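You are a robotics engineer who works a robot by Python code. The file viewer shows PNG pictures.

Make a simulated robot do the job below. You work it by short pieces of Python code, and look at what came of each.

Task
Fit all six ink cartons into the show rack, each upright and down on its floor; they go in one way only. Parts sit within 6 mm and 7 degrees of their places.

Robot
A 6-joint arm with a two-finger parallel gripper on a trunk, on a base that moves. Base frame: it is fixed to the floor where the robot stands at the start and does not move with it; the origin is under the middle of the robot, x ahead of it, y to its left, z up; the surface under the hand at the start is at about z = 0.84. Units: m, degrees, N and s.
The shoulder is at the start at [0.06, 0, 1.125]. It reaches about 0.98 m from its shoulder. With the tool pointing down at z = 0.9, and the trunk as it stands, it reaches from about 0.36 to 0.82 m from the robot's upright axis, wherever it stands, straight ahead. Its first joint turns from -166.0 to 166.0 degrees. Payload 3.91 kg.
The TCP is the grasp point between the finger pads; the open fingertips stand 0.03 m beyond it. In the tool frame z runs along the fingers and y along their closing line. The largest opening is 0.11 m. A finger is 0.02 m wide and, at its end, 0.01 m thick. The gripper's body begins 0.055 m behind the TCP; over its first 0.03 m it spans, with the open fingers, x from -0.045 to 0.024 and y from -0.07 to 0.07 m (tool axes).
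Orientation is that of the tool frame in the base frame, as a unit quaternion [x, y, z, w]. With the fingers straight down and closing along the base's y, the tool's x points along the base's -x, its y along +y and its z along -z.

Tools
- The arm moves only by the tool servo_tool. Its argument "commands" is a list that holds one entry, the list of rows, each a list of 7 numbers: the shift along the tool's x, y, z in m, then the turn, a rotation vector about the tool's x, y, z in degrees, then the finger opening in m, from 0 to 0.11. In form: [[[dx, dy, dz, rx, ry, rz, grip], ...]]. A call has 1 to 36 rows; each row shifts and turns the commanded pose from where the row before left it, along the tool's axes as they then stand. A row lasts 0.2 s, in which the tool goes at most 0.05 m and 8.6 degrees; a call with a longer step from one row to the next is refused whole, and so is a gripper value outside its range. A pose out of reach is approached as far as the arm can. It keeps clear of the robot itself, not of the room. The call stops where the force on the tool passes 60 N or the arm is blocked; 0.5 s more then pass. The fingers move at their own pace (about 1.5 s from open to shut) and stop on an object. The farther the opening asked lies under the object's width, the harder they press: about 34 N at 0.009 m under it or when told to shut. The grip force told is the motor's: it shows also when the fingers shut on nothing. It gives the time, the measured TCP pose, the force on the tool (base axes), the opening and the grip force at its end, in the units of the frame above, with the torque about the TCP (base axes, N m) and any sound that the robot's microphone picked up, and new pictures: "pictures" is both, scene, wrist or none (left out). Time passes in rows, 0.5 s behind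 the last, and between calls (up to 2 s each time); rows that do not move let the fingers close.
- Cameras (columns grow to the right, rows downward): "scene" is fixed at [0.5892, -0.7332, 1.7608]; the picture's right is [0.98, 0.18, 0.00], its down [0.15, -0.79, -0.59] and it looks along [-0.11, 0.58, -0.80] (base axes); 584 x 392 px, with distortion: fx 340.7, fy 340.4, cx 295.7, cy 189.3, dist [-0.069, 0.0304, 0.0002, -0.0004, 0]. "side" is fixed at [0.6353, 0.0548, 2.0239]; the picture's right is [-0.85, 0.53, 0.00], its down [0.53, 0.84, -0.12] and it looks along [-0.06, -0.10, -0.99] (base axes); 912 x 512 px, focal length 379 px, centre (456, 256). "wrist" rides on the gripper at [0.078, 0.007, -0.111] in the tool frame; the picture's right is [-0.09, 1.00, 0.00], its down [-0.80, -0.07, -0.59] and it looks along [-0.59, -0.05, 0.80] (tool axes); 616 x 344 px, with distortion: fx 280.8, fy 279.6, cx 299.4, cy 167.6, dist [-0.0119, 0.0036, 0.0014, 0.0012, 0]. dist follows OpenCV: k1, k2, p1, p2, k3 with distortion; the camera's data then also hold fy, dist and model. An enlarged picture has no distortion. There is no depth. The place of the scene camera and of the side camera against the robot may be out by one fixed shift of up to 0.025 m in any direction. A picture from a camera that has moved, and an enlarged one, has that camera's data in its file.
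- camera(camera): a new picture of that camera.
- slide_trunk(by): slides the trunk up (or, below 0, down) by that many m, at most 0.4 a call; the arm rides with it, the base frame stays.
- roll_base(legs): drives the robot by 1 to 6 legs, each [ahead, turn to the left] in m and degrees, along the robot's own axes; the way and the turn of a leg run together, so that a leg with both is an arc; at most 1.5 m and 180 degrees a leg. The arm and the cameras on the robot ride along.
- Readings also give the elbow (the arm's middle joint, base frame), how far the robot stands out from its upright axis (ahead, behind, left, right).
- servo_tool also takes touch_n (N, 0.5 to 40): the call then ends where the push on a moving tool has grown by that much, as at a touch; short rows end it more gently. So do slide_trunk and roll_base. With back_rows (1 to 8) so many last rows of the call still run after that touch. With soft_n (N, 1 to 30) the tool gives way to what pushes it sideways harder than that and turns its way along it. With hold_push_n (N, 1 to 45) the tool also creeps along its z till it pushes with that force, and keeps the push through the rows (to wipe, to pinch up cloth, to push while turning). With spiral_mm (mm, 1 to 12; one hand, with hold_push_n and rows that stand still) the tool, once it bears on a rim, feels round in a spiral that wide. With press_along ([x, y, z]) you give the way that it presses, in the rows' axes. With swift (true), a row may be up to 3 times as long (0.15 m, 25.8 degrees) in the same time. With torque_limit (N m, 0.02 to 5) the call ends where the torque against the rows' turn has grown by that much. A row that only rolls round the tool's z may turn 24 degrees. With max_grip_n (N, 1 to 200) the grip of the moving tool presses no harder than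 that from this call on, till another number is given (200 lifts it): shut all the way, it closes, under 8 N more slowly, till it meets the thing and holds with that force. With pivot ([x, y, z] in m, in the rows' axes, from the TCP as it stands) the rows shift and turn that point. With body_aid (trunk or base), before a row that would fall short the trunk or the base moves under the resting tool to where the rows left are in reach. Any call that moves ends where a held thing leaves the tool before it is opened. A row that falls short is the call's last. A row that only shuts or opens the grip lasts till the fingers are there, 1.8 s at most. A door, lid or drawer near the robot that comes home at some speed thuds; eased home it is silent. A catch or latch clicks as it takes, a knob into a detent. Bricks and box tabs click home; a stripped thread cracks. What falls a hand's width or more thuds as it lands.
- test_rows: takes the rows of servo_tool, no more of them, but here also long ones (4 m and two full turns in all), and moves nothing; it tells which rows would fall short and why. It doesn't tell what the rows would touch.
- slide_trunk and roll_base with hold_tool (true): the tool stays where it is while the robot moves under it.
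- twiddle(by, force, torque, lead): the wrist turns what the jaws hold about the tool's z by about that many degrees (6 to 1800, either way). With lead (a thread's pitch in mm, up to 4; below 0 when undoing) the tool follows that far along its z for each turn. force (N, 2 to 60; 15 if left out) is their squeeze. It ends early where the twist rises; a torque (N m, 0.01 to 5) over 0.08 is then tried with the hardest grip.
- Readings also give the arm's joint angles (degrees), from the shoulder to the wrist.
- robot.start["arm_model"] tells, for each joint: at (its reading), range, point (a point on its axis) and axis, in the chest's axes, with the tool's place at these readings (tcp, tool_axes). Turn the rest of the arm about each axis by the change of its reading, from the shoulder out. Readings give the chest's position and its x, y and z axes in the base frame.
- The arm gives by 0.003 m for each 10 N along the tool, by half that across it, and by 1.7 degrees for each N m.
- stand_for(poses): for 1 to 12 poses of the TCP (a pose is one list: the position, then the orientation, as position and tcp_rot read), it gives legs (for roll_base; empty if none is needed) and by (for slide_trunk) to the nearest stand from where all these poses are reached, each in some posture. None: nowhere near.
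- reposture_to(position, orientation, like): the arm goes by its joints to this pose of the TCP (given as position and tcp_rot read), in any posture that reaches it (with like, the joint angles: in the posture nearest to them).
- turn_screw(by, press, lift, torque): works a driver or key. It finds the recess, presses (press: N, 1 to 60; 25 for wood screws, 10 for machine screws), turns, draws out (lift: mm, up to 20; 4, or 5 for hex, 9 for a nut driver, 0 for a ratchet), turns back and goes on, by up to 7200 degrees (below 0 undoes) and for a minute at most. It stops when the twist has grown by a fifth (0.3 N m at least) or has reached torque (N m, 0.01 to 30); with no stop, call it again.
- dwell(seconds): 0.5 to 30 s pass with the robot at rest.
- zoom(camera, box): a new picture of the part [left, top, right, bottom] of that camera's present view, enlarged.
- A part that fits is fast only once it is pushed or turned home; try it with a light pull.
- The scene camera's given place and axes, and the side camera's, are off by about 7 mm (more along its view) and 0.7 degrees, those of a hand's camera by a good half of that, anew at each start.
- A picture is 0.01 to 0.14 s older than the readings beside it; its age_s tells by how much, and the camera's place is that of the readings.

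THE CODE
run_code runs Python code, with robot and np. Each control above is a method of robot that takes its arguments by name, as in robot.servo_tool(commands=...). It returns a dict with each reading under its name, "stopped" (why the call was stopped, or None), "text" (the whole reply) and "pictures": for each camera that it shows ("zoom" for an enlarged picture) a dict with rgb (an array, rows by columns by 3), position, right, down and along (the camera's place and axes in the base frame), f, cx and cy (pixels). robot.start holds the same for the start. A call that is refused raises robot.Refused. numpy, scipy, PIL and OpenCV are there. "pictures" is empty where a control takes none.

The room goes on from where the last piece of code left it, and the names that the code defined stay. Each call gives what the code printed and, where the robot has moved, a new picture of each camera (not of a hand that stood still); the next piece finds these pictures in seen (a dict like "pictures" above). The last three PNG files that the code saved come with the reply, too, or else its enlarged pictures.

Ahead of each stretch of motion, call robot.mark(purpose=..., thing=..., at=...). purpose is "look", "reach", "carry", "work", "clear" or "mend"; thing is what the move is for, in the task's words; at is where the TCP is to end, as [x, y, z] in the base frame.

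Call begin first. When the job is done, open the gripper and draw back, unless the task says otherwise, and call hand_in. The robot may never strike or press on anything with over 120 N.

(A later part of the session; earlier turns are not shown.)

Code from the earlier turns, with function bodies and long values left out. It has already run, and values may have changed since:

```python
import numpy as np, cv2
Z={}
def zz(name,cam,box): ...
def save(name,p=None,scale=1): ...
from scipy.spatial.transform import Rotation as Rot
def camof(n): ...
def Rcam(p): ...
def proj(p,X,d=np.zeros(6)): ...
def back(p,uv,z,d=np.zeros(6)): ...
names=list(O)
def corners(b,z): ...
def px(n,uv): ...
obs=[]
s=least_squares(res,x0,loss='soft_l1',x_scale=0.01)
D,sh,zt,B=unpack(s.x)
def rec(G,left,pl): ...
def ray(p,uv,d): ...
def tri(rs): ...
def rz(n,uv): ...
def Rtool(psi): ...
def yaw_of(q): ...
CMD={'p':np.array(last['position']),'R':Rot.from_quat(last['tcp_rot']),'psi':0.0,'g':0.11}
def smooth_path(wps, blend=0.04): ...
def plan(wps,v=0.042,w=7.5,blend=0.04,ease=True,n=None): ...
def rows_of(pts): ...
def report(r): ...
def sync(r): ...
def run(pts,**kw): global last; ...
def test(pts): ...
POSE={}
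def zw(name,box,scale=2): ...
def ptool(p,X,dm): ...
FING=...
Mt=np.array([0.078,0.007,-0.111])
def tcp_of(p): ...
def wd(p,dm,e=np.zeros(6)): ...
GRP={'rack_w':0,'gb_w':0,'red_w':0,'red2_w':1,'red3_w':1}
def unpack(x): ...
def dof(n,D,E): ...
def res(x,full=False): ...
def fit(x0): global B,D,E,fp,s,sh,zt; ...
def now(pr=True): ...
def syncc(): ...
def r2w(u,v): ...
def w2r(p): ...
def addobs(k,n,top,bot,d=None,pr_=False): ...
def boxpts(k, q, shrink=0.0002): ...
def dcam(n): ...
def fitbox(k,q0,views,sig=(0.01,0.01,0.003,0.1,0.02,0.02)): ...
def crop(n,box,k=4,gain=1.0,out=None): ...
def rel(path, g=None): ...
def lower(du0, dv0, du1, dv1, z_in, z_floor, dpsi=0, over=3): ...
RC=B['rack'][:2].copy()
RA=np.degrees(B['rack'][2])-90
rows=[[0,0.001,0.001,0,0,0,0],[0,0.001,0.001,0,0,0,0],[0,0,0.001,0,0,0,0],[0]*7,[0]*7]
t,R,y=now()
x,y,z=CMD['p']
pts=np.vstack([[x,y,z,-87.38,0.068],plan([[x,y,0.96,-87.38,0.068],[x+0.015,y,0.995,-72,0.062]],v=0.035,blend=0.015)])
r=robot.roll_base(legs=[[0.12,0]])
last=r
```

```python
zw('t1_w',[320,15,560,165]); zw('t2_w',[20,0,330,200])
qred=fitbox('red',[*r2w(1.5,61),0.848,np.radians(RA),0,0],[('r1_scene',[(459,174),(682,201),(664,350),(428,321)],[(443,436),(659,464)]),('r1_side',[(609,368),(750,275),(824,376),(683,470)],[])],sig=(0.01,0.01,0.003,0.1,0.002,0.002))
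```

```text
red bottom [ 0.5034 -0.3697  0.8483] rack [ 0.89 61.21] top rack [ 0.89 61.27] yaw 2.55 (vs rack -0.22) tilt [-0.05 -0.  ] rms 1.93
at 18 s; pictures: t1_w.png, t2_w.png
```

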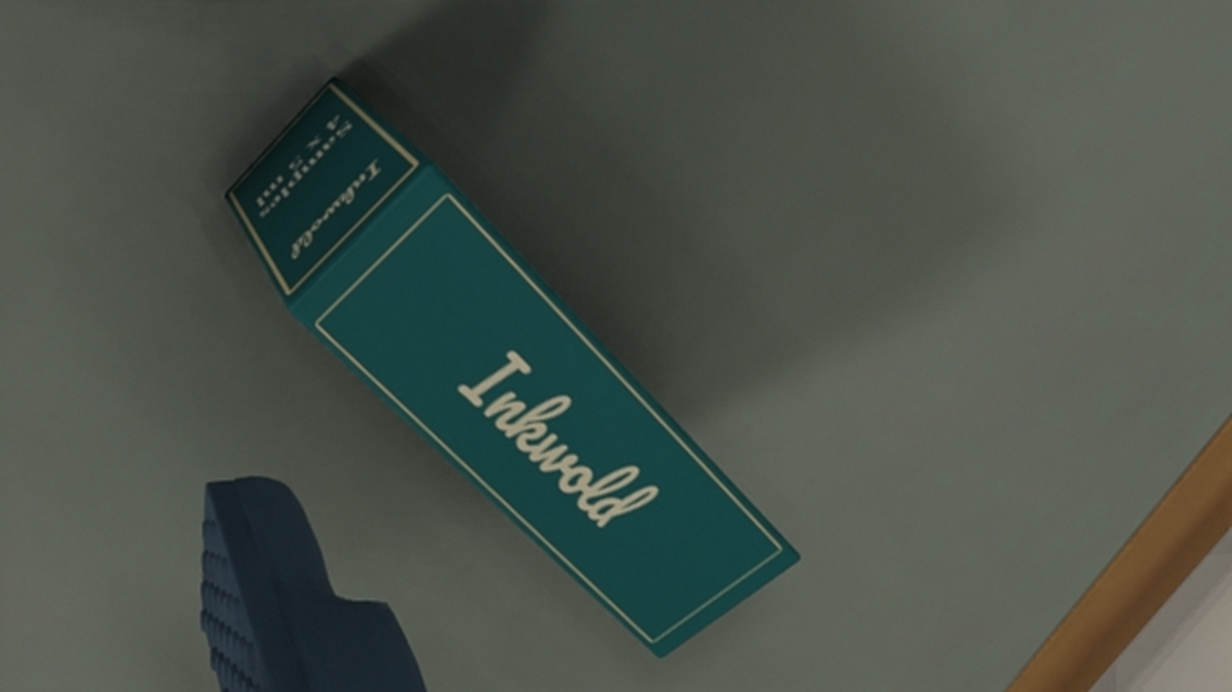

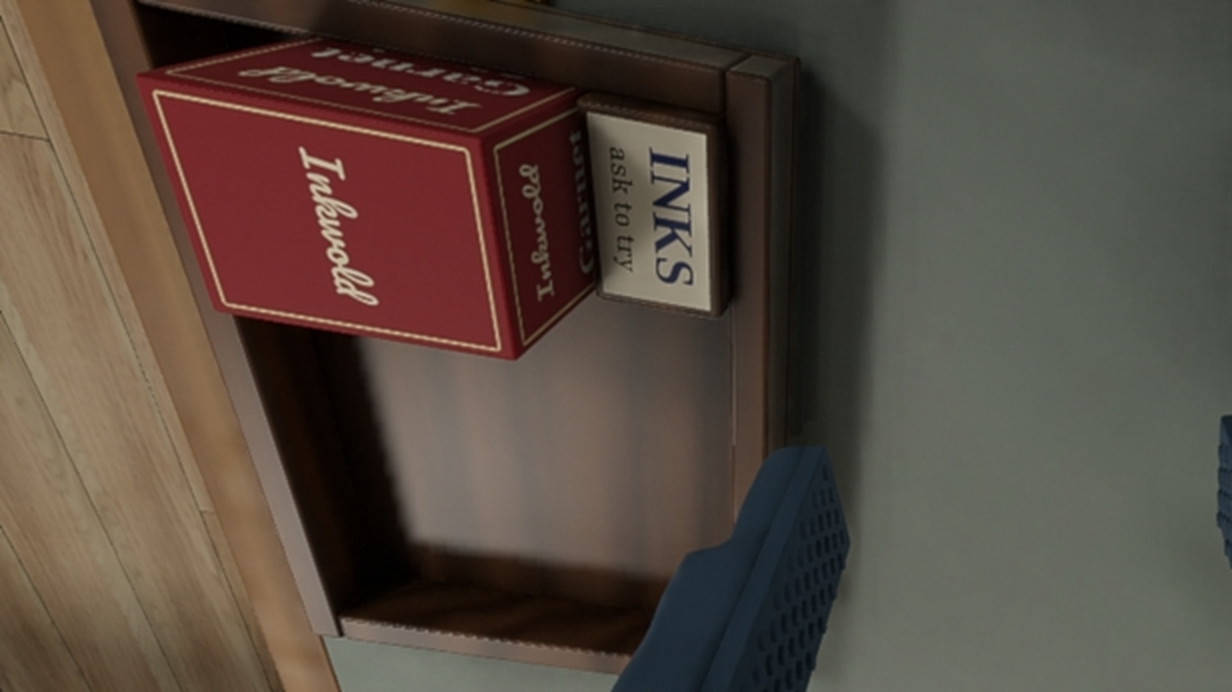

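```python
def addobj(k,b):
    global xcur
    o=22+6*len(names); names.append(k); B[k]=np.array(b,float); xcur=np.r_[xcur[:o],B[k],xcur[o:]]
def addgrp(*ns):
    global xcur
    g=max(GRP.values())+1
    for n in ns: GRP[n]=g
    xcur=np.r_[xcur,np.zeros(6)]
xcur=s.x.copy()
obs=[o for o in obs if not(o[0]=='teal' and o[1]=='tb_side' and o[2]==0 and o[3]==0)]
def res(x,full=False):
    D,sh,zt,B,fp,E=unpack(x); r=[]
    dd={n:dof(n,D,E) for n in {o[1] for o in obs}}
    cs={(k,t):corners(B[k],zt+t*B[k][5]) for k in names for t in(0,1)}
    by={}
    for j,o in enumerate(obs): by.setdefault(o[1],[]).append(j)
    rr=np.zeros((len(obs),2))
    for n,js in by.items():
        rr[js]=(proj(Z[n],np.array([cs[obs[j][0],obs[j][2]][obs[j][3]] for j in js]),dd[n])-np.array([obs[j][4] for j in js]))/0.7
    r=list(rr.ravel())
    for n,sx,sy,u in FING:
        r.extend((ptool(Z[n],[sx*fp[0],sy*(POSE[n][2]/2+fp[1]),fp[2]],D['w'])[0]-px(n,u))/1.5)
    if full: return np.array(r).reshape(-1,2)
    for c in('side','scene'):
        r.extend((D[c][:3]-sh)/0.006); r.extend(D[c][3:]/np.radians(0.5))
    r.extend(sh/0.012); r.extend(D['w'][:3]/0.003); r.extend(D['w'][3:]/np.radians(0.4)); r.append((zt-0.84)/0.01)
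    r.extend((fp-[0.0095,0,0.03])/[0.001,0.001,0.001])
    r.extend((E[:,:3]/0.001).ravel()); r.extend((E[:,3:]/np.radians(0.08)).ravel())
    return np.array(r)
addobj('redP',[*r2w(0.9,61.2),np.radians(RA),0.058,0.043,0.077]); addgrp('t1_w','t2_w')
addobs('redP','r1_scene',[(459,174),(682,201),(664,350),(428,321)],[])
addobs('redP','r1_side',[(609,368),(750,275),(824,376),(683,470)],[])
addobs('redP','t2_w',[(136,75),(483,139),(515,360),(214,309)],[],pr_=True)
addobs('label','t2_w',[(586,112),(706,134),(711,311),(603,292)],[],pr_=True)
addobs('inner','t2_w',[(339,617)],[],pr_=True)
addobs('rack','t2_w',[(770,78)],[(800,58)],pr_=True)
addobs('teal','t1_w',[(431,160),(801,558),(661,659),(288,309)],[(334,75),(224,195)],pr_=True)
def refit():
    global xcur,RC,RA
    fit(xcur); xcur=s.x.copy(); RC=B['rack'][:2].copy(); RA=np.degrees(B['rack'][2])-90
refit(); print(w2r(B['redP']),w2r(B['post']))
def truetcp(n):
    t,R=tcp_of(Z[n]); e=E[GRP[n]]; Rt=Rot.from_rotvec(e[3:]).as_matrix()@R
    return Z[n]['position']+e[:3]-Rt@Mt, Rot.from_matrix(Rt)
print(truetcp('t1_w')[0],yaw_of(truetcp('t1_w')[1].as_quat()))
```

```text
redP t2_w 1 1 [1.9 6.6]
redP t2_w 1 0 [1.3 6.6]
redP t2_w 1 3 [2.4 5.1]
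redP t2_w 1 2 [3.1 6.1]
label t2_w 1 0 [1.2 4.9]
label t2_w 1 3 [1.  5.3]
label t2_w 1 2 [0.8 4.4]
label t2_w 1 1 [1.2 4.7]
inner t2_w 1 1 [1.9 2.2]
rack t2_w 1 3 [0.7 5.9]
rack t2_w 0 3 [0.2 4.7]
teal t1_w 1 3 [-1.6  9.3]
teal t1_w 1 2 [-4.1  4.4]
teal t1_w 1 1 [-2.8  2.7]
teal t1_w 1 0 [-0.6  5.3]
teal t1_w 0 3 [-1.3  6.6]
teal t1_w 0 0 [0. 5.]
side [ 0.0114 -0.0097 -0.0187] [ 0.0828 -0.3081  0.1712]
scene [ 0.0154 -0.0135 -0.0137] [ 0.5408 -0.0811 -0.215 ]
w [0.003  0.0037 0.003 ] [ 0.2146 -0.0117 -0.1353]
zt 0.8405062548446666 fp [0.0097 0.0008 0.0297]
[[ 0.19 -0.18 -0.29  0.02  0.04 -0.02]
 [ 0.3   0.51  0.39 -0.06 -0.07  0.08]
 [-0.01  0.55  0.51  0.01 -0.01  0.02]
 [-1.03  0.18 -0.38 -0.01  0.01 -0.04]
 [ 0.2  -1.86 -0.12  0.01  0.03  0.  ]]
teal [ 0.7373 -0.3527] 153.34 [102.9  27.9  64.4]
blue [ 0.6491 -0.241 ] 87.86 [72.9 58.  71.3]
green [ 0.5067 -0.1965] 178.12 [87.8 43.1 61.4]
red [ 0.4307 -0.0431] 68.0 [57.9 42.7 69. ]
purple [0.8118 0.3665] 30.73 [43.2 27.8 80.3]
gold [0.8047 0.4411] 14.36 [88.  27.8 54.6]
rack [ 0.5053 -0.4304] 92.76 [185.1 140.   30. ]
inner [ 0.5053 -0.4305] 92.63 [166.7 120.   30.5]
post [ 0.5477 -0.3675] 92.62 [44.3 29.  37.1]
label [ 0.5478 -0.3678] 92.75 [40.2 25.3 37.4]
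redP [ 0.5034 -0.3691] 2.57 [57.6 42.3 77.1]
rms 0.8109803485656483
('blue', 'tb_side', 1, np.int64(3)) [-1.9075  1.8902]
('red', 'gr_scene', 1, np.int64(2)) [-2.3641  1.64  ]
('post', 'rack_scene', 1, np.int64(0)) [ 0.8699 -2.3634]
('redP', 'r1_scene', 1, 3) [-4.252   2.9157]
('redP', 'r1_scene', 1, 2) [1.5015 2.957 ]
('redP', 'r1_side', 1, 0) [-3.4919  1.2509]
('red2_w', -1, 1, (957, 640)) [-0.3184 -2.7149]
[ 1.0479 61.291 ] [45.3553 60.7329]
[ 0.6371 -0.3663  0.9944] -71.99679578816516
at 18 s; pictures: none, as the robot has not moved
```

```python
CMD.update(p=np.array([0.6368,-0.3663,0.995]),R=Rtool(-72.0),psi=-72.0)
b=B['teal']; psi=np.degrees(b[2])-180; a=np.radians(psi); g=b[:2]+0.009*np.array([np.cos(a),np.sin(a)]); zg=zt+b[5]-0.027+0.03
pts=plan([[*g,0.975,psi,0.052],[*g,zg,psi,0.05]],v=0.032,blend=0.025)
pts=np.vstack([pts,pts[-1],[*g,zg,psi,0.0]]); print(pts); test(pts)
robot.mark(purpose='reach',thing='teal ink carton',at=[*g,zg])
r=run(pts,max_grip_n=20); now()
zw('t3_w',[100,20,510,250])
```

```text
[[  0.6427  -0.3658   0.9939 -69.5386   0.0615]
 [  0.6553  -0.3647   0.9916 -64.2641   0.0603]
 [  0.6722  -0.3632   0.9885 -57.2314   0.0587]
 [  0.689   -0.3617   0.9854 -50.1987   0.0572]
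 [  0.7058  -0.3602   0.9823 -43.166    0.0556]
 [  0.7227  -0.3587   0.9791 -36.1334   0.0541]
 [  0.7395  -0.3573   0.9695 -29.1007   0.0523]
 [  0.7454  -0.3567   0.9409 -26.6551   0.051 ]
 [  0.7454  -0.3567   0.9184 -26.6551   0.0503]
 [  0.7454  -0.3567   0.9079 -26.6551   0.05  ]
 [  0.7454  -0.3567   0.9079 -26.6551   0.05  ]
 [  0.7454  -0.3567   0.9079 -26.6551   0.    ]]
every row is in reach
t 21.3 stopped None pos [0.7462, -0.3563, 0.9054] yaw -26.71 z-axis [-0.25 -0.06] F [-0.4, 0.2, 1.0] T [-0.01, 0.06, 0.03] w 0.0278 gf 18.4 J [32.2, 57.2, 0.0, 71.0, 0.0, 52.1, -5.5]
    mean force: [0.14, -0.01, 0.23]
   rows 12 err mm [ 0.8  0.4 -2.5]
cam TCP [ 0.7466 -0.3568  0.9046] yaw -26.82 tilt [-0.33  0.21] vs cmd [ 1.3 -0.1 -3.3] -0.17
at 21 s; pictures: scene, wrist, side, t3_w.png
```

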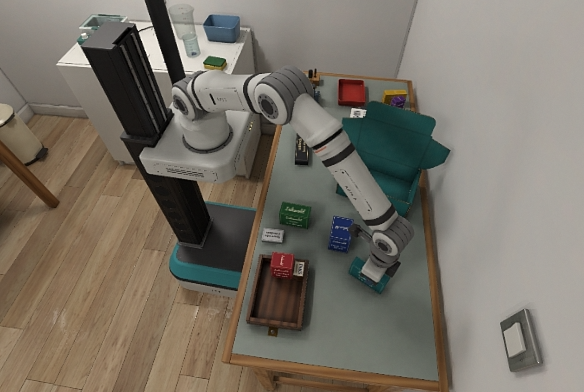

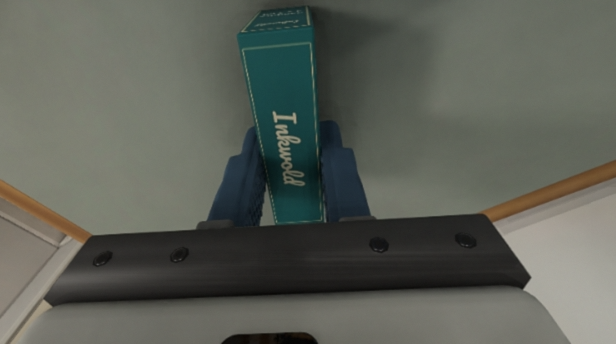

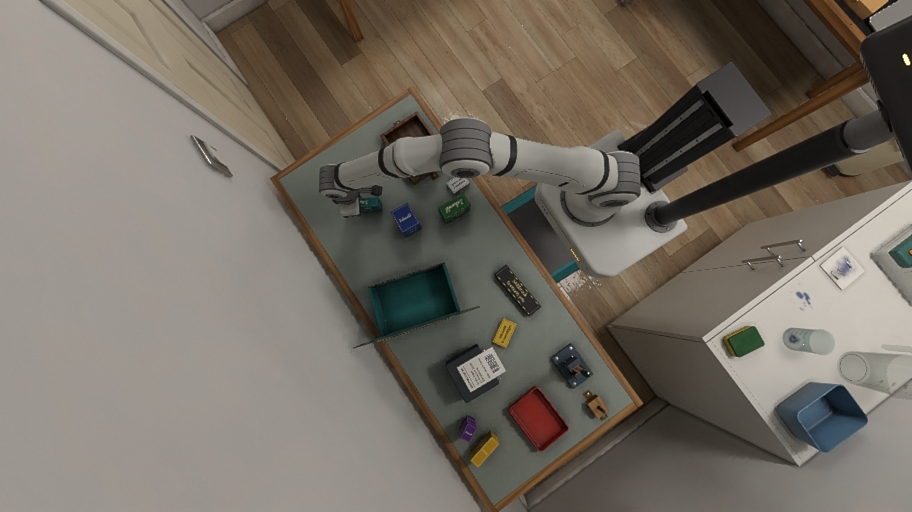

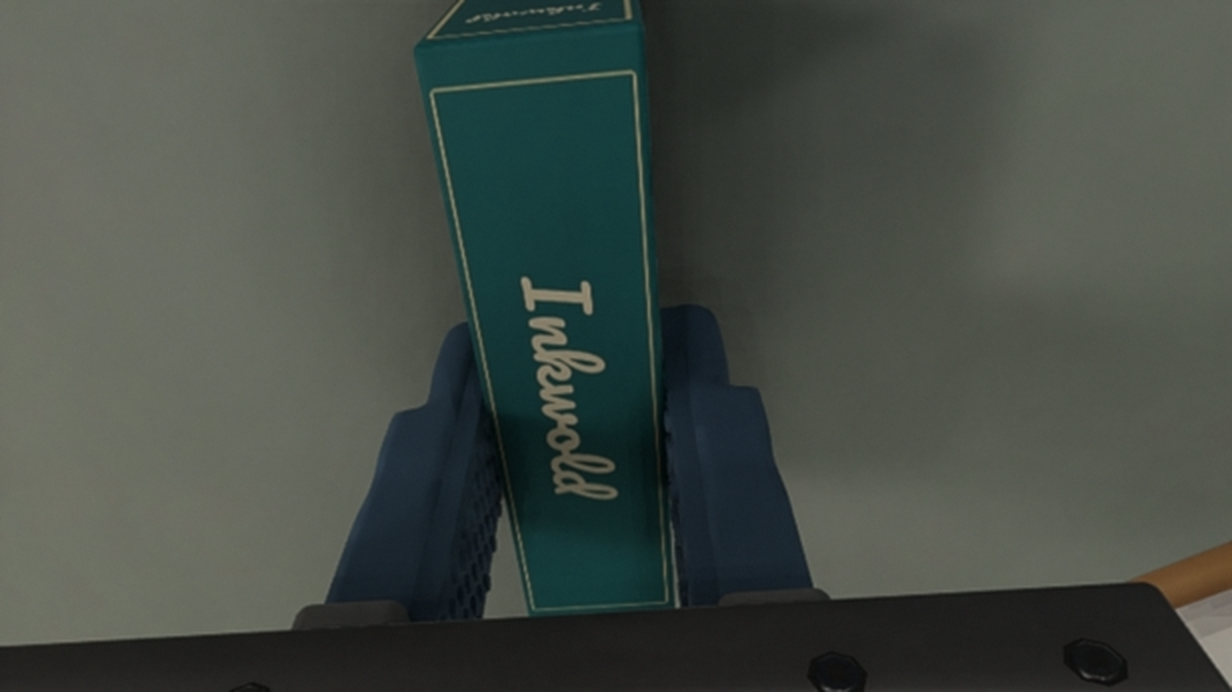

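```python
q=r2w(-48,17); x,y,_=CMD['p']
pts=plan([[x,y,1.012,CMD['psi'],0],[*q,1.012,RA-90,0],[*q,0.951,RA-90,0]],blend=[0.05,0.018]); print(pts); test(pts)
robot.mark(purpose='carry',thing='teal ink carton',at=[*r2w(-45.5,21),0.913])
r=run(pts); now()
zw('h2_w',[190,0,540,196]); zz('h2_scene','scene',[215,240,345,327]); save('h2_scene',scale=2); zz('h2_side','side',[345,105,497,190]); save('h2_side',scale=1.5)
```

```text
[[  0.7454  -0.3567   0.9215 -26.6551   0.    ]
 [  0.7454  -0.3567   0.9506 -26.6551   0.    ]
 [  0.7404  -0.3578   0.9886 -27.6929   0.    ]
 [  0.7121  -0.3635   1.0104 -33.6365   0.    ]
 [  0.6791  -0.3703   1.012  -40.5612   0.    ]
 [  0.6461  -0.377    1.012  -47.486    0.    ]
 [  0.613   -0.3838   1.012  -54.4108   0.    ]
 [  0.58    -0.3905   1.012  -61.3355   0.    ]
 [  0.547   -0.3972   1.012  -68.2603   0.    ]
 [  0.514   -0.404    1.012  -75.185    0.    ]
 [  0.481   -0.4107   1.012  -82.1098   0.    ]
 [  0.4566  -0.4157   0.9937 -87.2366   0.    ]
 [  0.4566  -0.4157   0.9646 -87.2366   0.    ]
 [  0.4566  -0.4157   0.951  -87.2366   0.    ]]
every row is in reach
t 24.6 stopped None pos [0.4559, -0.4166, 0.9489] yaw -87.41 z-axis [-0.17  0.16] F [0.6, 0.4, -0.9] T [0.04, -0.01, 0.01] w 0.0278 gf 18.1 J [56.4, 34.1, 0.0, 110.6, 0.0, 35.5, 31.0]
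   rows 14 err mm [-0.7 -0.9 -2.1]
cam TCP [ 0.4569 -0.4162  0.9487] yaw -87.47 tilt [-0.11  0.18] vs cmd [ 0.4 -0.5 -2.3] -0.23
at 25 s; pictures: scene, wrist, side, h2_w.png, h2_scene.png, h2_side.png
```

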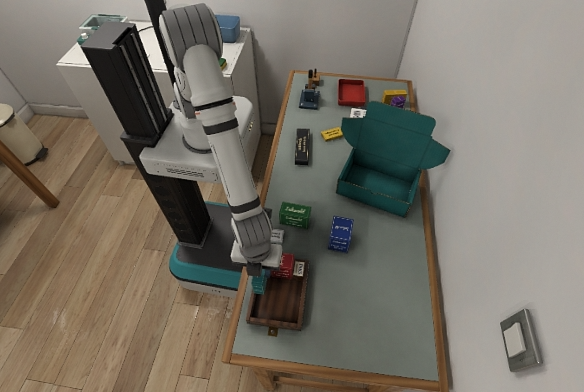

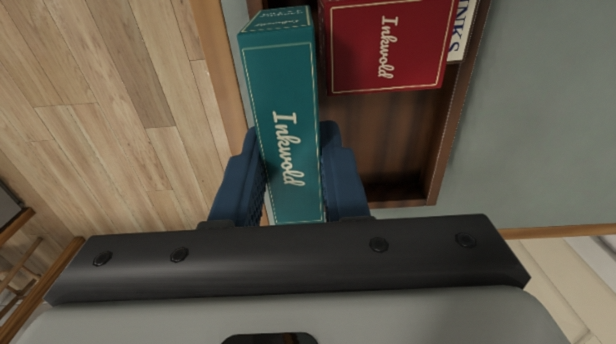

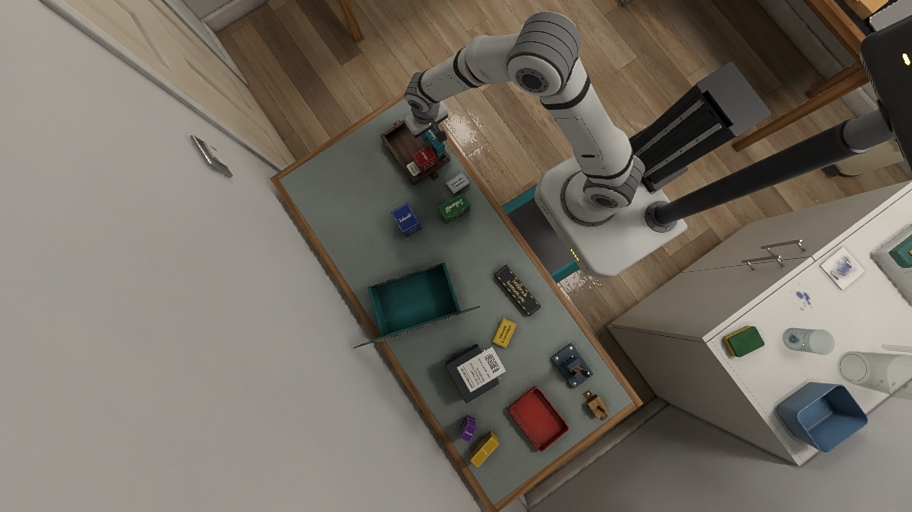

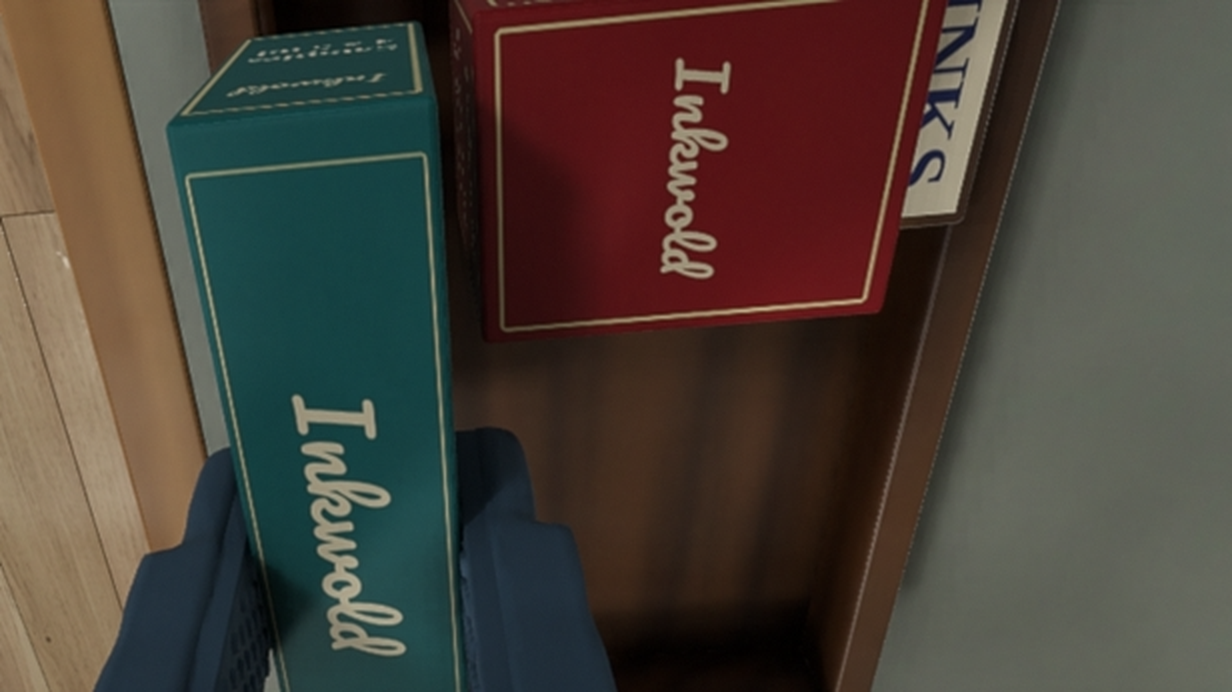

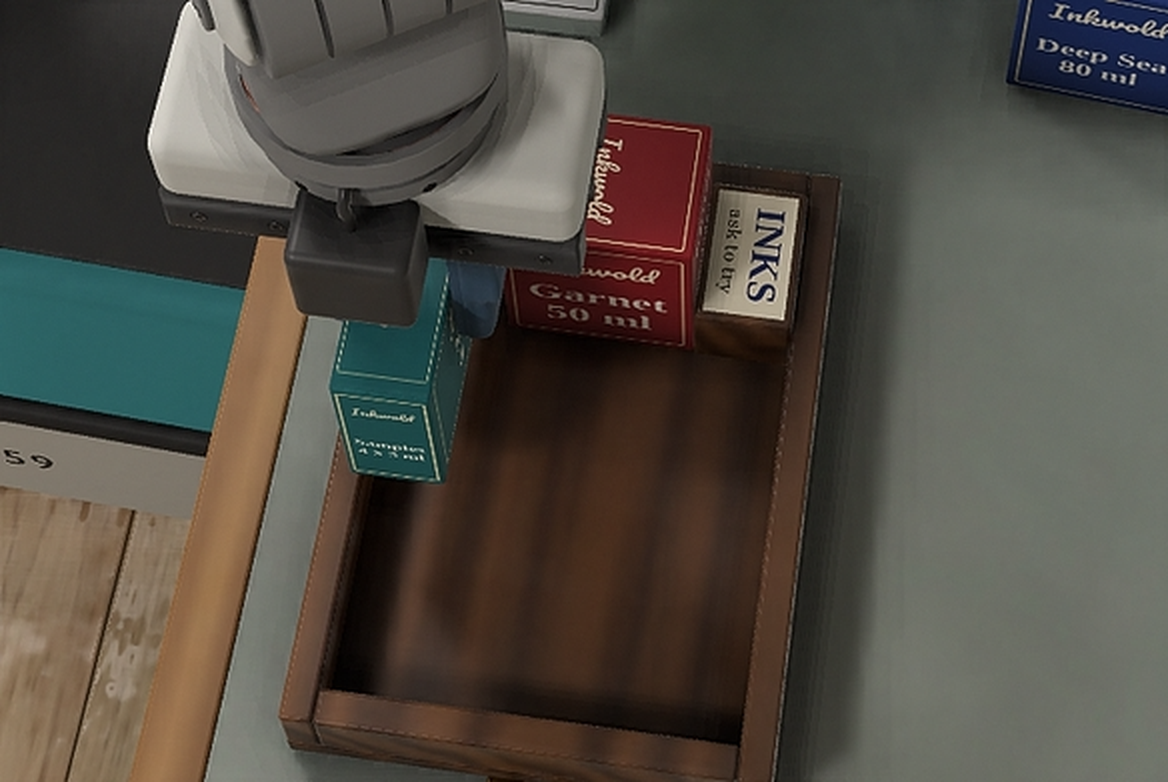

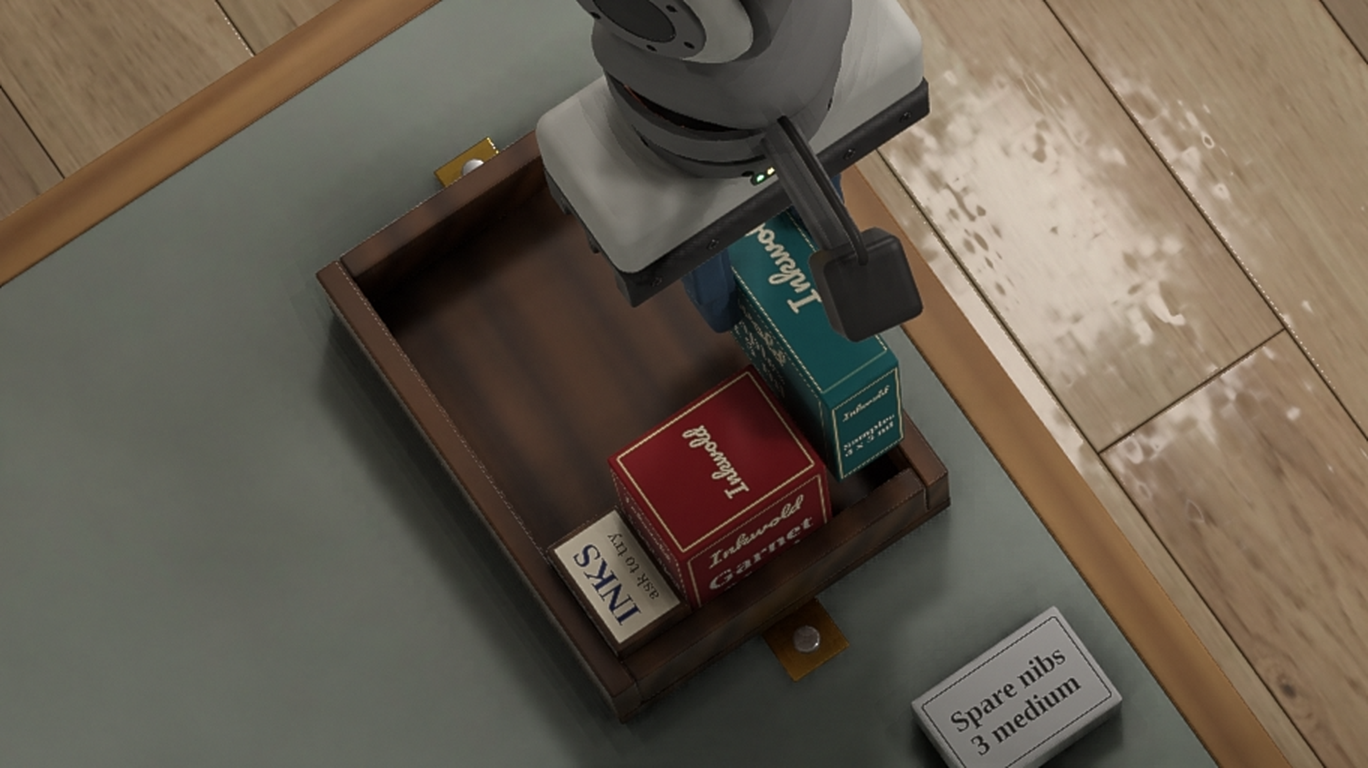

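```python
zw('h2b_w',[200,110,500,278])
addgrp('h2_w','h2b_w')
addobs('redP','h2_w',[(484,342),(882,313)],[],pr_=True)
addobs('label','h2_w',[(956,212)],[],pr_=True)
addobs('redP','h2_side',[(609,459),(750,365),(824,466),(683,560)],[])
refit()
t,R=truetcp('h2_w'); print(t,w2r(t))
q0=[*r2w(-48,27),0.8845,np.radians(RA+90),0,0]
vw=('h2_w',[(166,124),(436,95)],[(249,38),(421,21)]); vs=('h2_scene',[(330,389),(435,399)],[(351,474),(445,483)]); vd=('h2_side',[(828,408),(899,362)],[(840,481),(902,440)])
fitbox('teal',q0,[vw]); fitbox('teal',q0,[vs,vd]); qt=fitbox('teal',q0,[vw,vs,vd])
print(np.array([w2r(p) for p in boxpts('teal',qt)]).round(1))
print(np.array([w2r(p) for p in corners(B['redP'],0)]).round(1))
```

```text
redP h2_w 1 2 [ 0.  -0.8]
redP h2_w 1 3 [-0.  -2.1]
label h2_w 1 2 [0.5 0.1]
side [ 0.012  -0.0098 -0.0186] [ 0.0901 -0.2794  0.1712]
scene [ 0.0153 -0.0134 -0.0135] [ 0.5331 -0.0908 -0.2169]
w [0.003  0.0037 0.003 ] [ 0.204  -0.0162 -0.1437]
zt 0.8405648549279571 fp [0.0097 0.0008 0.0297]
[[ 0.2  -0.21 -0.26  0.02  0.04 -0.03]
 [ 0.3   0.52  0.44 -0.07 -0.07  0.08]
 [-0.03  0.53  0.51  0.01 -0.01  0.02]
 [-1.06  0.15 -0.36 -0.01  0.01 -0.04]
 [ 0.16 -1.86  0.02  0.02  0.03  0.  ]
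 [ 0.05  0.06 -0.23 -0.01 -0.01  0.  ]]
teal [ 0.7373 -0.3527] 153.36 [102.9  27.9  64.4]
blue [ 0.6491 -0.241 ] 87.87 [72.9 58.  71.3]
green [ 0.5067 -0.1965] 178.13 [87.8 43.1 61.4]
red [ 0.4307 -0.0431] 68.0 [57.9 42.7 69. ]
purple [0.8118 0.3665] 30.72 [43.2 27.8 80.3]
gold [0.8047 0.4411] 14.35 [88.  27.8 54.6]
rack [ 0.5053 -0.4304] 92.77 [185.1 139.9  30. ]
inner [ 0.5053 -0.4305] 92.63 [166.7 120.   30.5]
post [ 0.5477 -0.3675] 92.62 [44.3 28.9 37.1]
label [ 0.5478 -0.3677] 92.74 [40.2 25.3 37.4]
redP [ 0.5034 -0.3691] 2.55 [57.4 42.4 77.3]
rms 0.8261261641728882
('blue', 'tb_side', 1, np.int64(3)) [-1.8328  1.8457]
('red', 'gr_scene', 1, np.int64(2)) [-2.3672  1.6692]
('redP', 'r1_scene', 1, 3) [-4.6512  2.9774]
('redP', 'r1_scene', 1, 2) [1.615  3.0196]
('redP', 'r1_side', 1, 0) [-3.0855  0.9265]
('redP', 'h2_side', 1, 0) [-3.0855  0.9265]
('red2_w', -1, 1, (957, 640)) [-0.316  -2.7088]
[ 0.457  -0.4161  0.9484] [-47.5669  16.5454]
teal bottom [ 0.4571 -0.4056  0.8825] rack [-46.93  27.01] top rack [-47.26  27.17] yaw 93.11 (vs rack 0.34) tilt [-0.14 -0.3 ] rms 1.14
teal bottom [ 0.4558 -0.4064  0.8834] rack [-48.27  26.36] top rack [-48.01  26.78] yaw 93.14 (vs rack 0.37) tilt [-0.38  0.22] rms 1.57
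teal bottom [ 0.4564 -0.4057  0.883 ] rack [-47.7   27.01] top rack [-47.67  27.16] yaw 92.68 (vs rack -0.09) tilt [-0.14  0.02] rms 1.94
[[-61.5  78.4]
 [-61.7 -24.4]
 [-33.9 -24.4]
 [-33.7  78.4]
 [-61.5  78.6]
 [-61.7 -24.2]
 [-33.9 -24.3]
 [-33.7  78.5]]
[[ 29.8  82.4]
 [-27.6  82.6]
 [-27.8  40.2]
 [ 29.6  39.9]]
at 25 s; pictures: h2b_w.png
```

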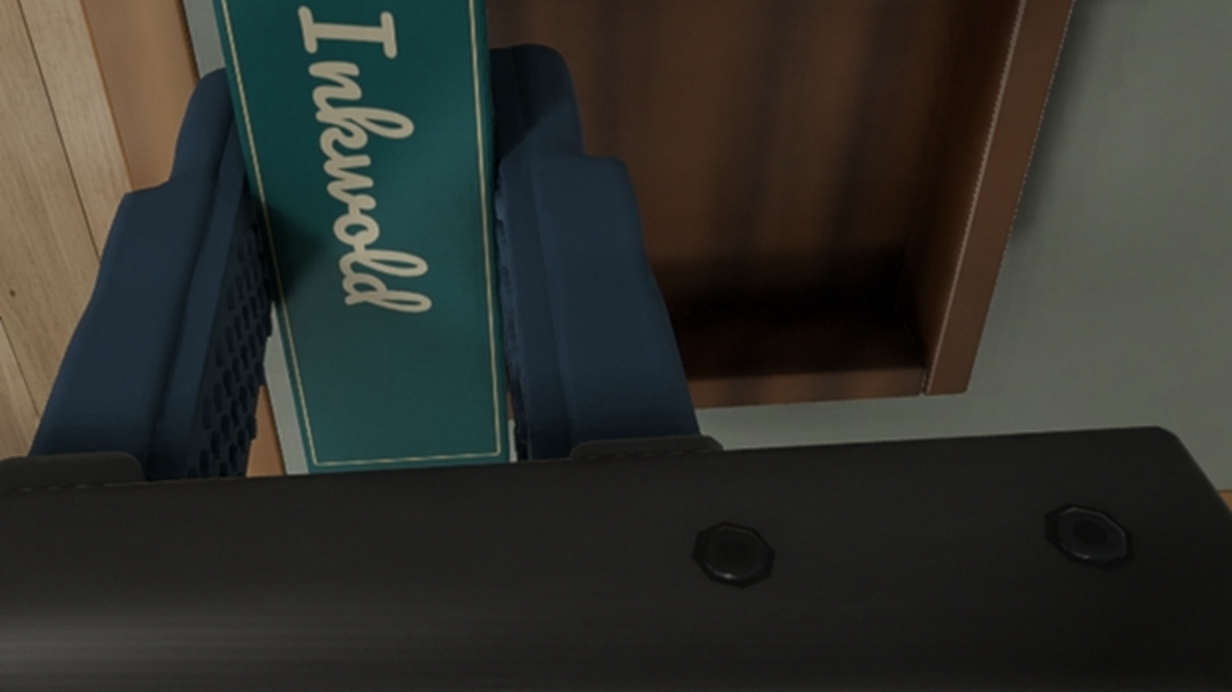

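```python
pts=rel(lower(3.6,0.8,-1.4,2.9,12.5,34.7,over=1.5)); p_end=pts[-1].copy()
def run(pts,**kw):
    global last
    rows=rows_of(pts); r=robot.servo_tool(commands=[rows],**kw); last=r
    q=pts[-1]; CMD.update(p=np.array(q[:3]),R=Rtool(q[3]),psi=q[3],g=q[4])
    report(r); print('   rows',len(rows),'err mm',((np.array(r['position'])-q[:3])*1000).round(1))
    return r
r=run(pts,touch_n=5); t,R,y=now(); print(w2r(t))
zw('p3_w',[190,0,540,196]); zz('p3_scene','scene',[215,240,345,327]); save('p3_scene',scale=2); zz('p3_side','side',[345,105,497,190]); save('p3_side',scale=1.5)
```

```text
t 27.2 stopped None pos [0.4576, -0.4122, 0.915] yaw -87.41 z-axis [-0.17  0.16] F [-0.2, -0.2, -0.4] T [0.02, 0.01, 0.0] w 0.0278 gf 18.1 J [56.0, 37.9, 0.0, 111.1, 0.0, 31.3, 31.4]
   rows 11 err mm [-1.  -0.3 -0.3]
cam TCP [ 0.4594 -0.4123  0.9148] yaw -87.35 tilt [-0.11  0.21] vs cmd [ 0.8 -0.4 -0.5] -0.11
[-44.9895  20.2138]
at 27 s; pictures: scene, wrist, side, p3_w.png, p3_scene.png, p3_side.png
```

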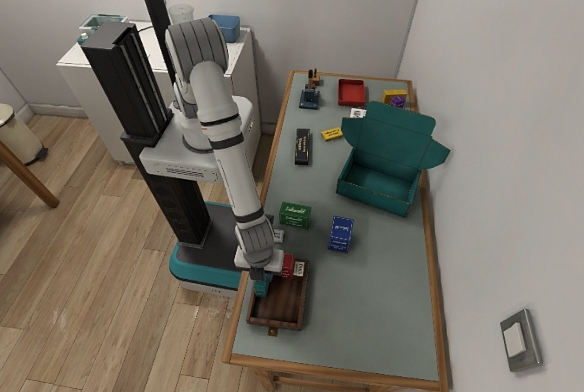

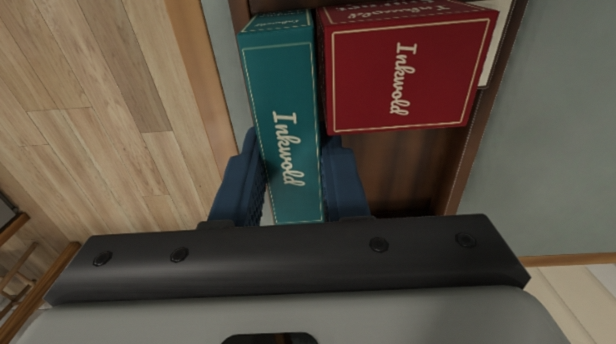

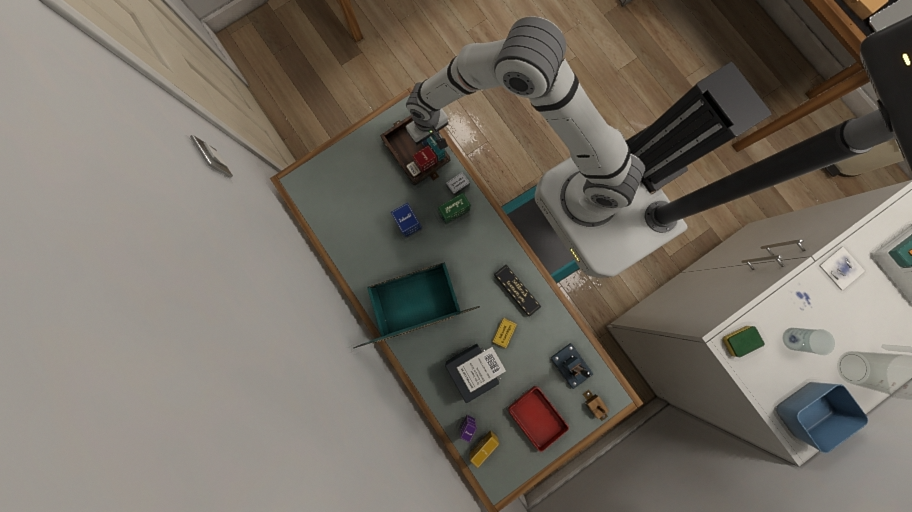

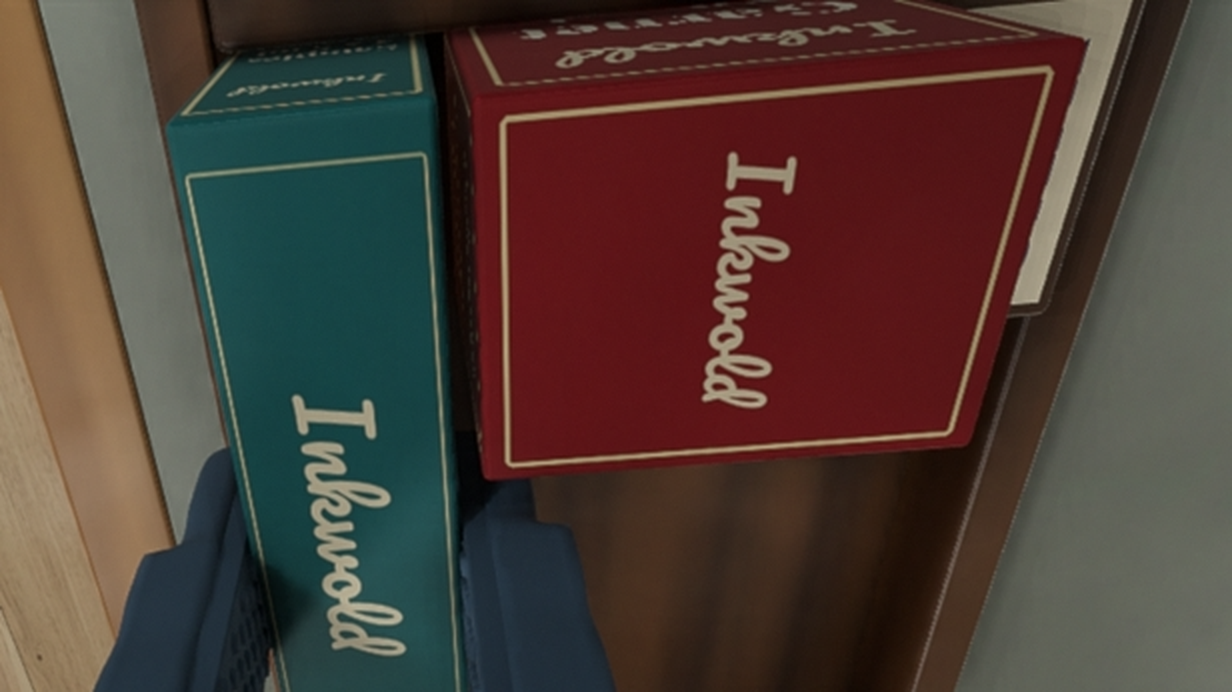

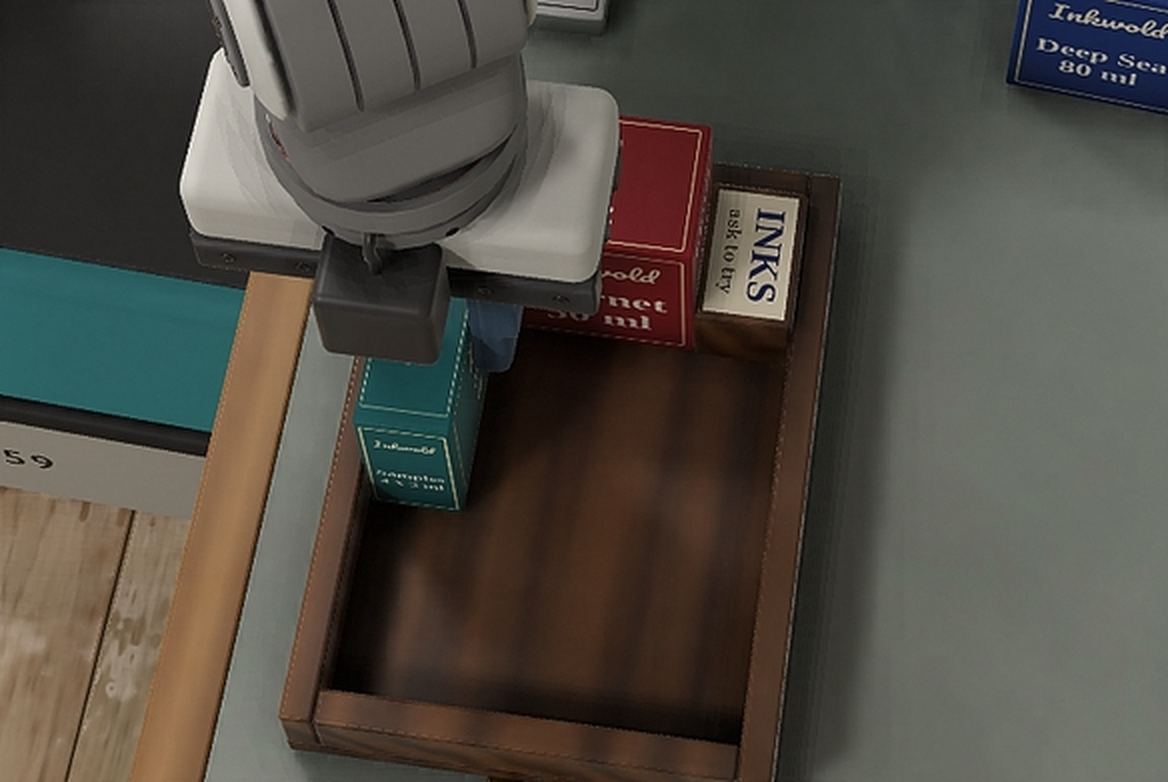

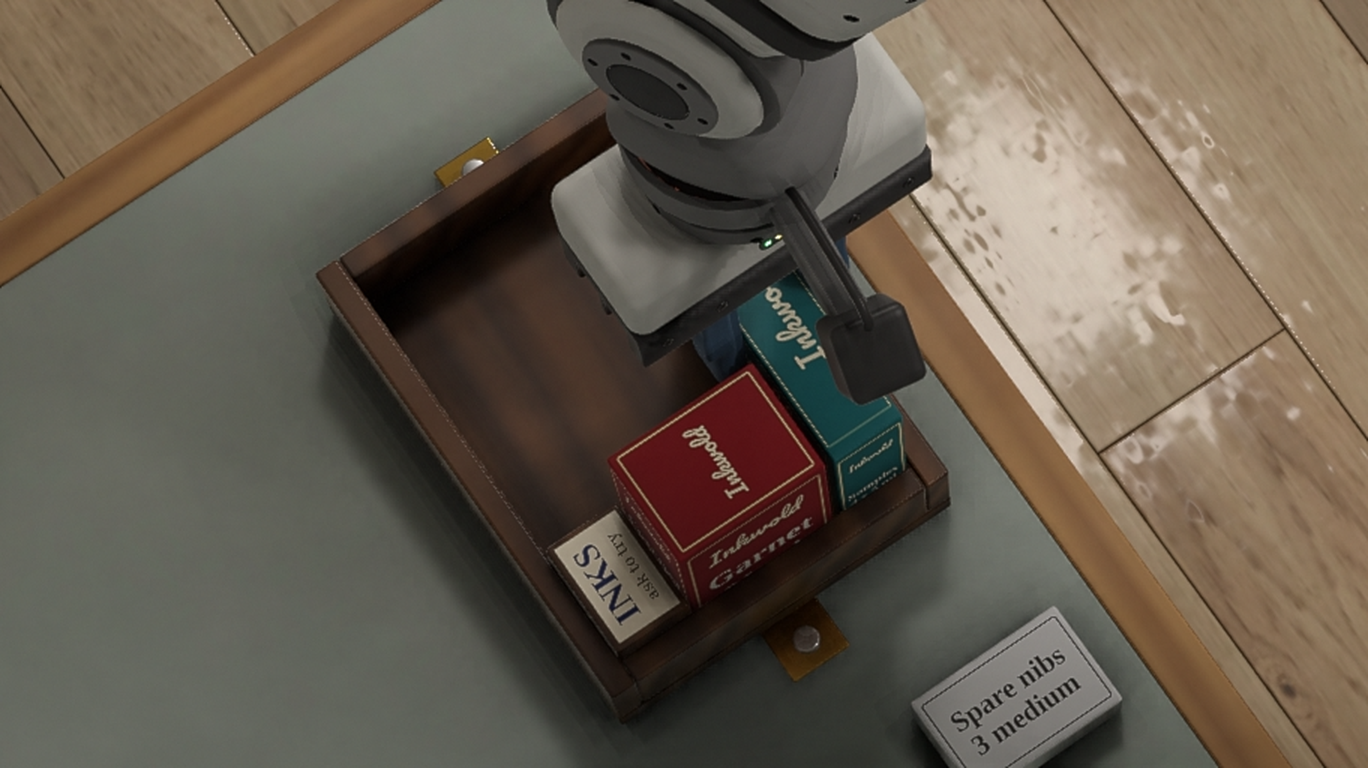

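```python
robot.mark(purpose='clear',thing='teal ink carton',at=[*CMD['p'][:2],0.99])
a=rel([[0,0,-1.5],[0,0,-1.5]]); o=a[-1].copy(); o[4]=0.038
CMD_save=dict(CMD); CMD.update(p=o[:3].copy(),g=0.038)
b=B['gold']; psi=np.degrees(b[2]); ug=np.array([np.cos(b[2]),np.sin(b[2])]); g=b[:2]-0.030*ug
x,y,z=o[:3]
way=plan([[x,y,1.0,CMD['psi'],0.038],[0.51,-0.02,1.07,-45,0.042],[0.53,0.17,1.07,-22,0.045],[*g,1.03,psi,0.05],[*g,0.968,psi,0.05]],blend=[0.035,0.1,0.08,0.03],v=0.045)
CMD.update(CMD_save); pts=np.vstack([a,o,way]); print(len(pts))
LID=np.array([[0.6089,0.0849,1.034],[0.62,0.08,0.96],[0.665,0.07,1.05],[0.675,0.07,1.11],[0.687,0.067,1.126],[0.75,0.05,1.126],[0.82,0.03,1.126],[0.88,0.02,1.126],[0.465,0.385,0.995],[0.637,0.279,0.93],[0.70,0.25,0.935],[0.77,0.29,0.935]])
def clearance(pts,held=None):
    boxes=[([-0.05,-0.09,-0.14],[0.03,0.09,-0.055]),([0.03,-0.02,-0.14],[0.1,0.03,-0.085]),([-0.012,-0.06,-0.055],[0.012,0.06,0.03]),([-0.06,-0.06,-0.28],[0.06,0.06,-0.14])]+([held] if held else [])
    best=np.full(len(LID),9.)
    for q0,q1 in zip(pts[:-1],pts[1:]):
        for f in(0,.33,.66,1):
            q=q0+(q1-q0)*f; L=Rtool(q[3]).inv().apply(LID-q[:3])
            for lo,hi in boxes: best=np.minimum(best,np.linalg.norm(np.maximum(0,np.maximum(np.array(lo)-L,L-np.array(hi))),axis=1))
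    return best.round(3)
print(clearance(pts)); test(pts[:36]); print(pts)
```

```text
29
[0.047 0.098 0.092 0.066 0.077 0.14  0.211 0.263 0.16  0.089 0.084 0.083]
every row is in reach
[[  0.4586  -0.4119   0.9138 -87.2366   0.    ]
 [  0.4586  -0.4119   0.9138 -87.2366   0.    ]
 [  0.4586  -0.4119   0.9138 -87.2366   0.038 ]
 [  0.4586  -0.4119   0.9294 -87.2366   0.038 ]
 [  0.4586  -0.4119   0.9627 -87.2366   0.038 ]
 [  0.461   -0.3938   1.0006 -85.2823   0.0382]
 [  0.4666  -0.351    1.0109 -80.6784   0.0386]
 [  0.4723  -0.3076   1.0186 -75.9976   0.0391]
 [  0.478   -0.2642   1.0264 -71.3168   0.0395]
 [  0.4837  -0.2207   1.0341 -66.636    0.04  ]
 [  0.4894  -0.1773   1.0419 -61.9552   0.0404]
 [  0.4951  -0.1339   1.0497 -57.2744   0.0408]
 [  0.5007  -0.0904   1.0571 -52.5618   0.0413]
 [  0.5062  -0.0466   1.063  -47.7025   0.0418]
 [  0.5114  -0.0027   1.0671 -42.6872   0.0424]
 [  0.5164   0.0415   1.0694 -37.5176   0.043 ]
 [  0.5211   0.0857   1.07   -32.2049   0.0437]
 [  0.5288   0.1294   1.0694 -26.8456   0.0444]
 [  0.5445   0.171    1.0674 -21.5899   0.0451]
 [  0.5678   0.2086   1.0638 -16.6394   0.0457]
 [  0.5969   0.2418   1.0591 -12.0955   0.0464]
 [  0.6271   0.2742   1.0542  -7.6353   0.047 ]
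 [  0.6572   0.3065   1.0493  -3.1752   0.0476]
 [  0.6873   0.3389   1.0444   1.285    0.0482]
 [  0.7175   0.3712   1.0395   5.7451   0.0488]
 [  0.7476   0.4036   1.0346  10.2053   0.0494]
 [  0.7735   0.4314   1.0165  14.0353   0.05  ]
 [  0.7756   0.4336   0.9836  14.3482   0.05  ]
 [  0.7756   0.4336   0.968   14.3482   0.05  ]]
at 27 s; pictures: scene, wrist, side
```

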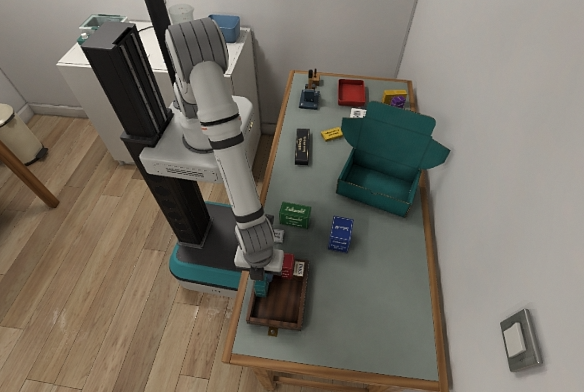

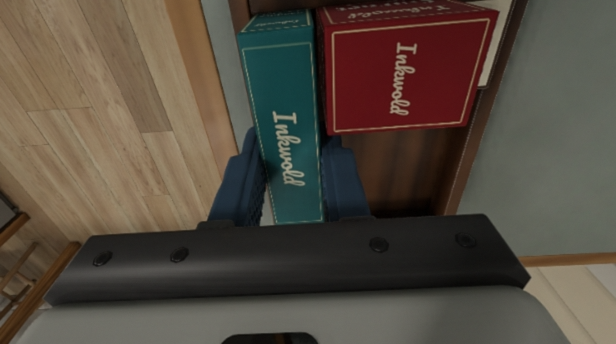

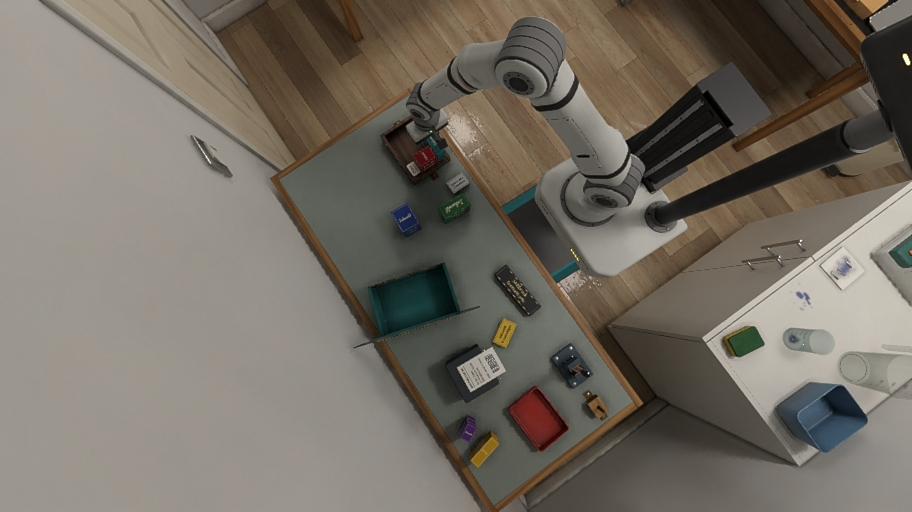

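```python
def release(w,seat=1.5,up=0.06,thing=''):
    a=rel([[0,0,-seat],[0,0,-seat]]) if seat else rel([[0,0,0]])[:0]
    o=rel([[0,0,-seat]],g=w)[0]
    ups=np.array([o+[0,0,up*f,0,0] for f in(0.15,0.5,0.85,1)])
    robot.mark(purpose='clear',thing=thing,at=list(ups[-1][:3]))
    return run(np.vstack([a,o,ups]))
release(0.038,thing='teal ink carton',up=0.055)
x,y,z=CMD['p']
way=plan([[x+0.003,y+0.02,1.01,CMD['psi']+2,0.038],[0.51,-0.02,1.07,-45,0.042],[0.53,0.17,1.07,-22,0.045],[*g,1.03,psi,0.05],[*g,0.968,psi,0.05]],blend=[0.035,0.1,0.08,0.03],v=0.045)
print(clearance(way))
robot.mark(purpose='reach',thing='gold ink carton',at=[*g,0.906])
r=run(way); now()
zw('g1_w',[130,30,450,225]); zz('s2_scene','scene',[215,240,345,327]); save('s2_scene',scale=2); zz('s2_side','side',[345,105,497,190]); save('s2_side',scale=1.5)
```

```text
t 29.2 stopped None pos [0.4595, -0.4126, 0.9685] yaw -87.00 z-axis [-0.09  0.24] F [0.4, 0.8, 0.1] T [-0.01, -0.02, 0.02] w 0.0379 gf 0.1 J [56.0, 32.0, 0.0, 110.5, 0.2, 37.7, 30.8]
   rows 7 err mm [ 0.9 -0.7 -0.3]
[0.047 0.098 0.092 0.066 0.077 0.14  0.211 0.263 0.16  0.089 0.084 0.083]
t 34.7 stopped None pos [0.7747, 0.4326, 0.9677] yaw 14.36 z-axis [-0.01  0.11] F [-0.2, -0.3, -0.1] T [0.01, -0.02, 0.02] w 0.0498 gf 0.1 J [-36.0, 63.9, 0.0, 46.7, 0.0, 69.5, 21.6]
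   rows 25 err mm [-0.9 -1.  -0.3]
cam TCP [0.7744 0.4328 0.9681] yaw 14.33 tilt [0.02 0.01] vs cmd [-1.2 -0.9  0.1] -0.02
at 35 s; pictures: scene, wrist, side, g1_w.png, s2_scene.png, s2_side.png
```

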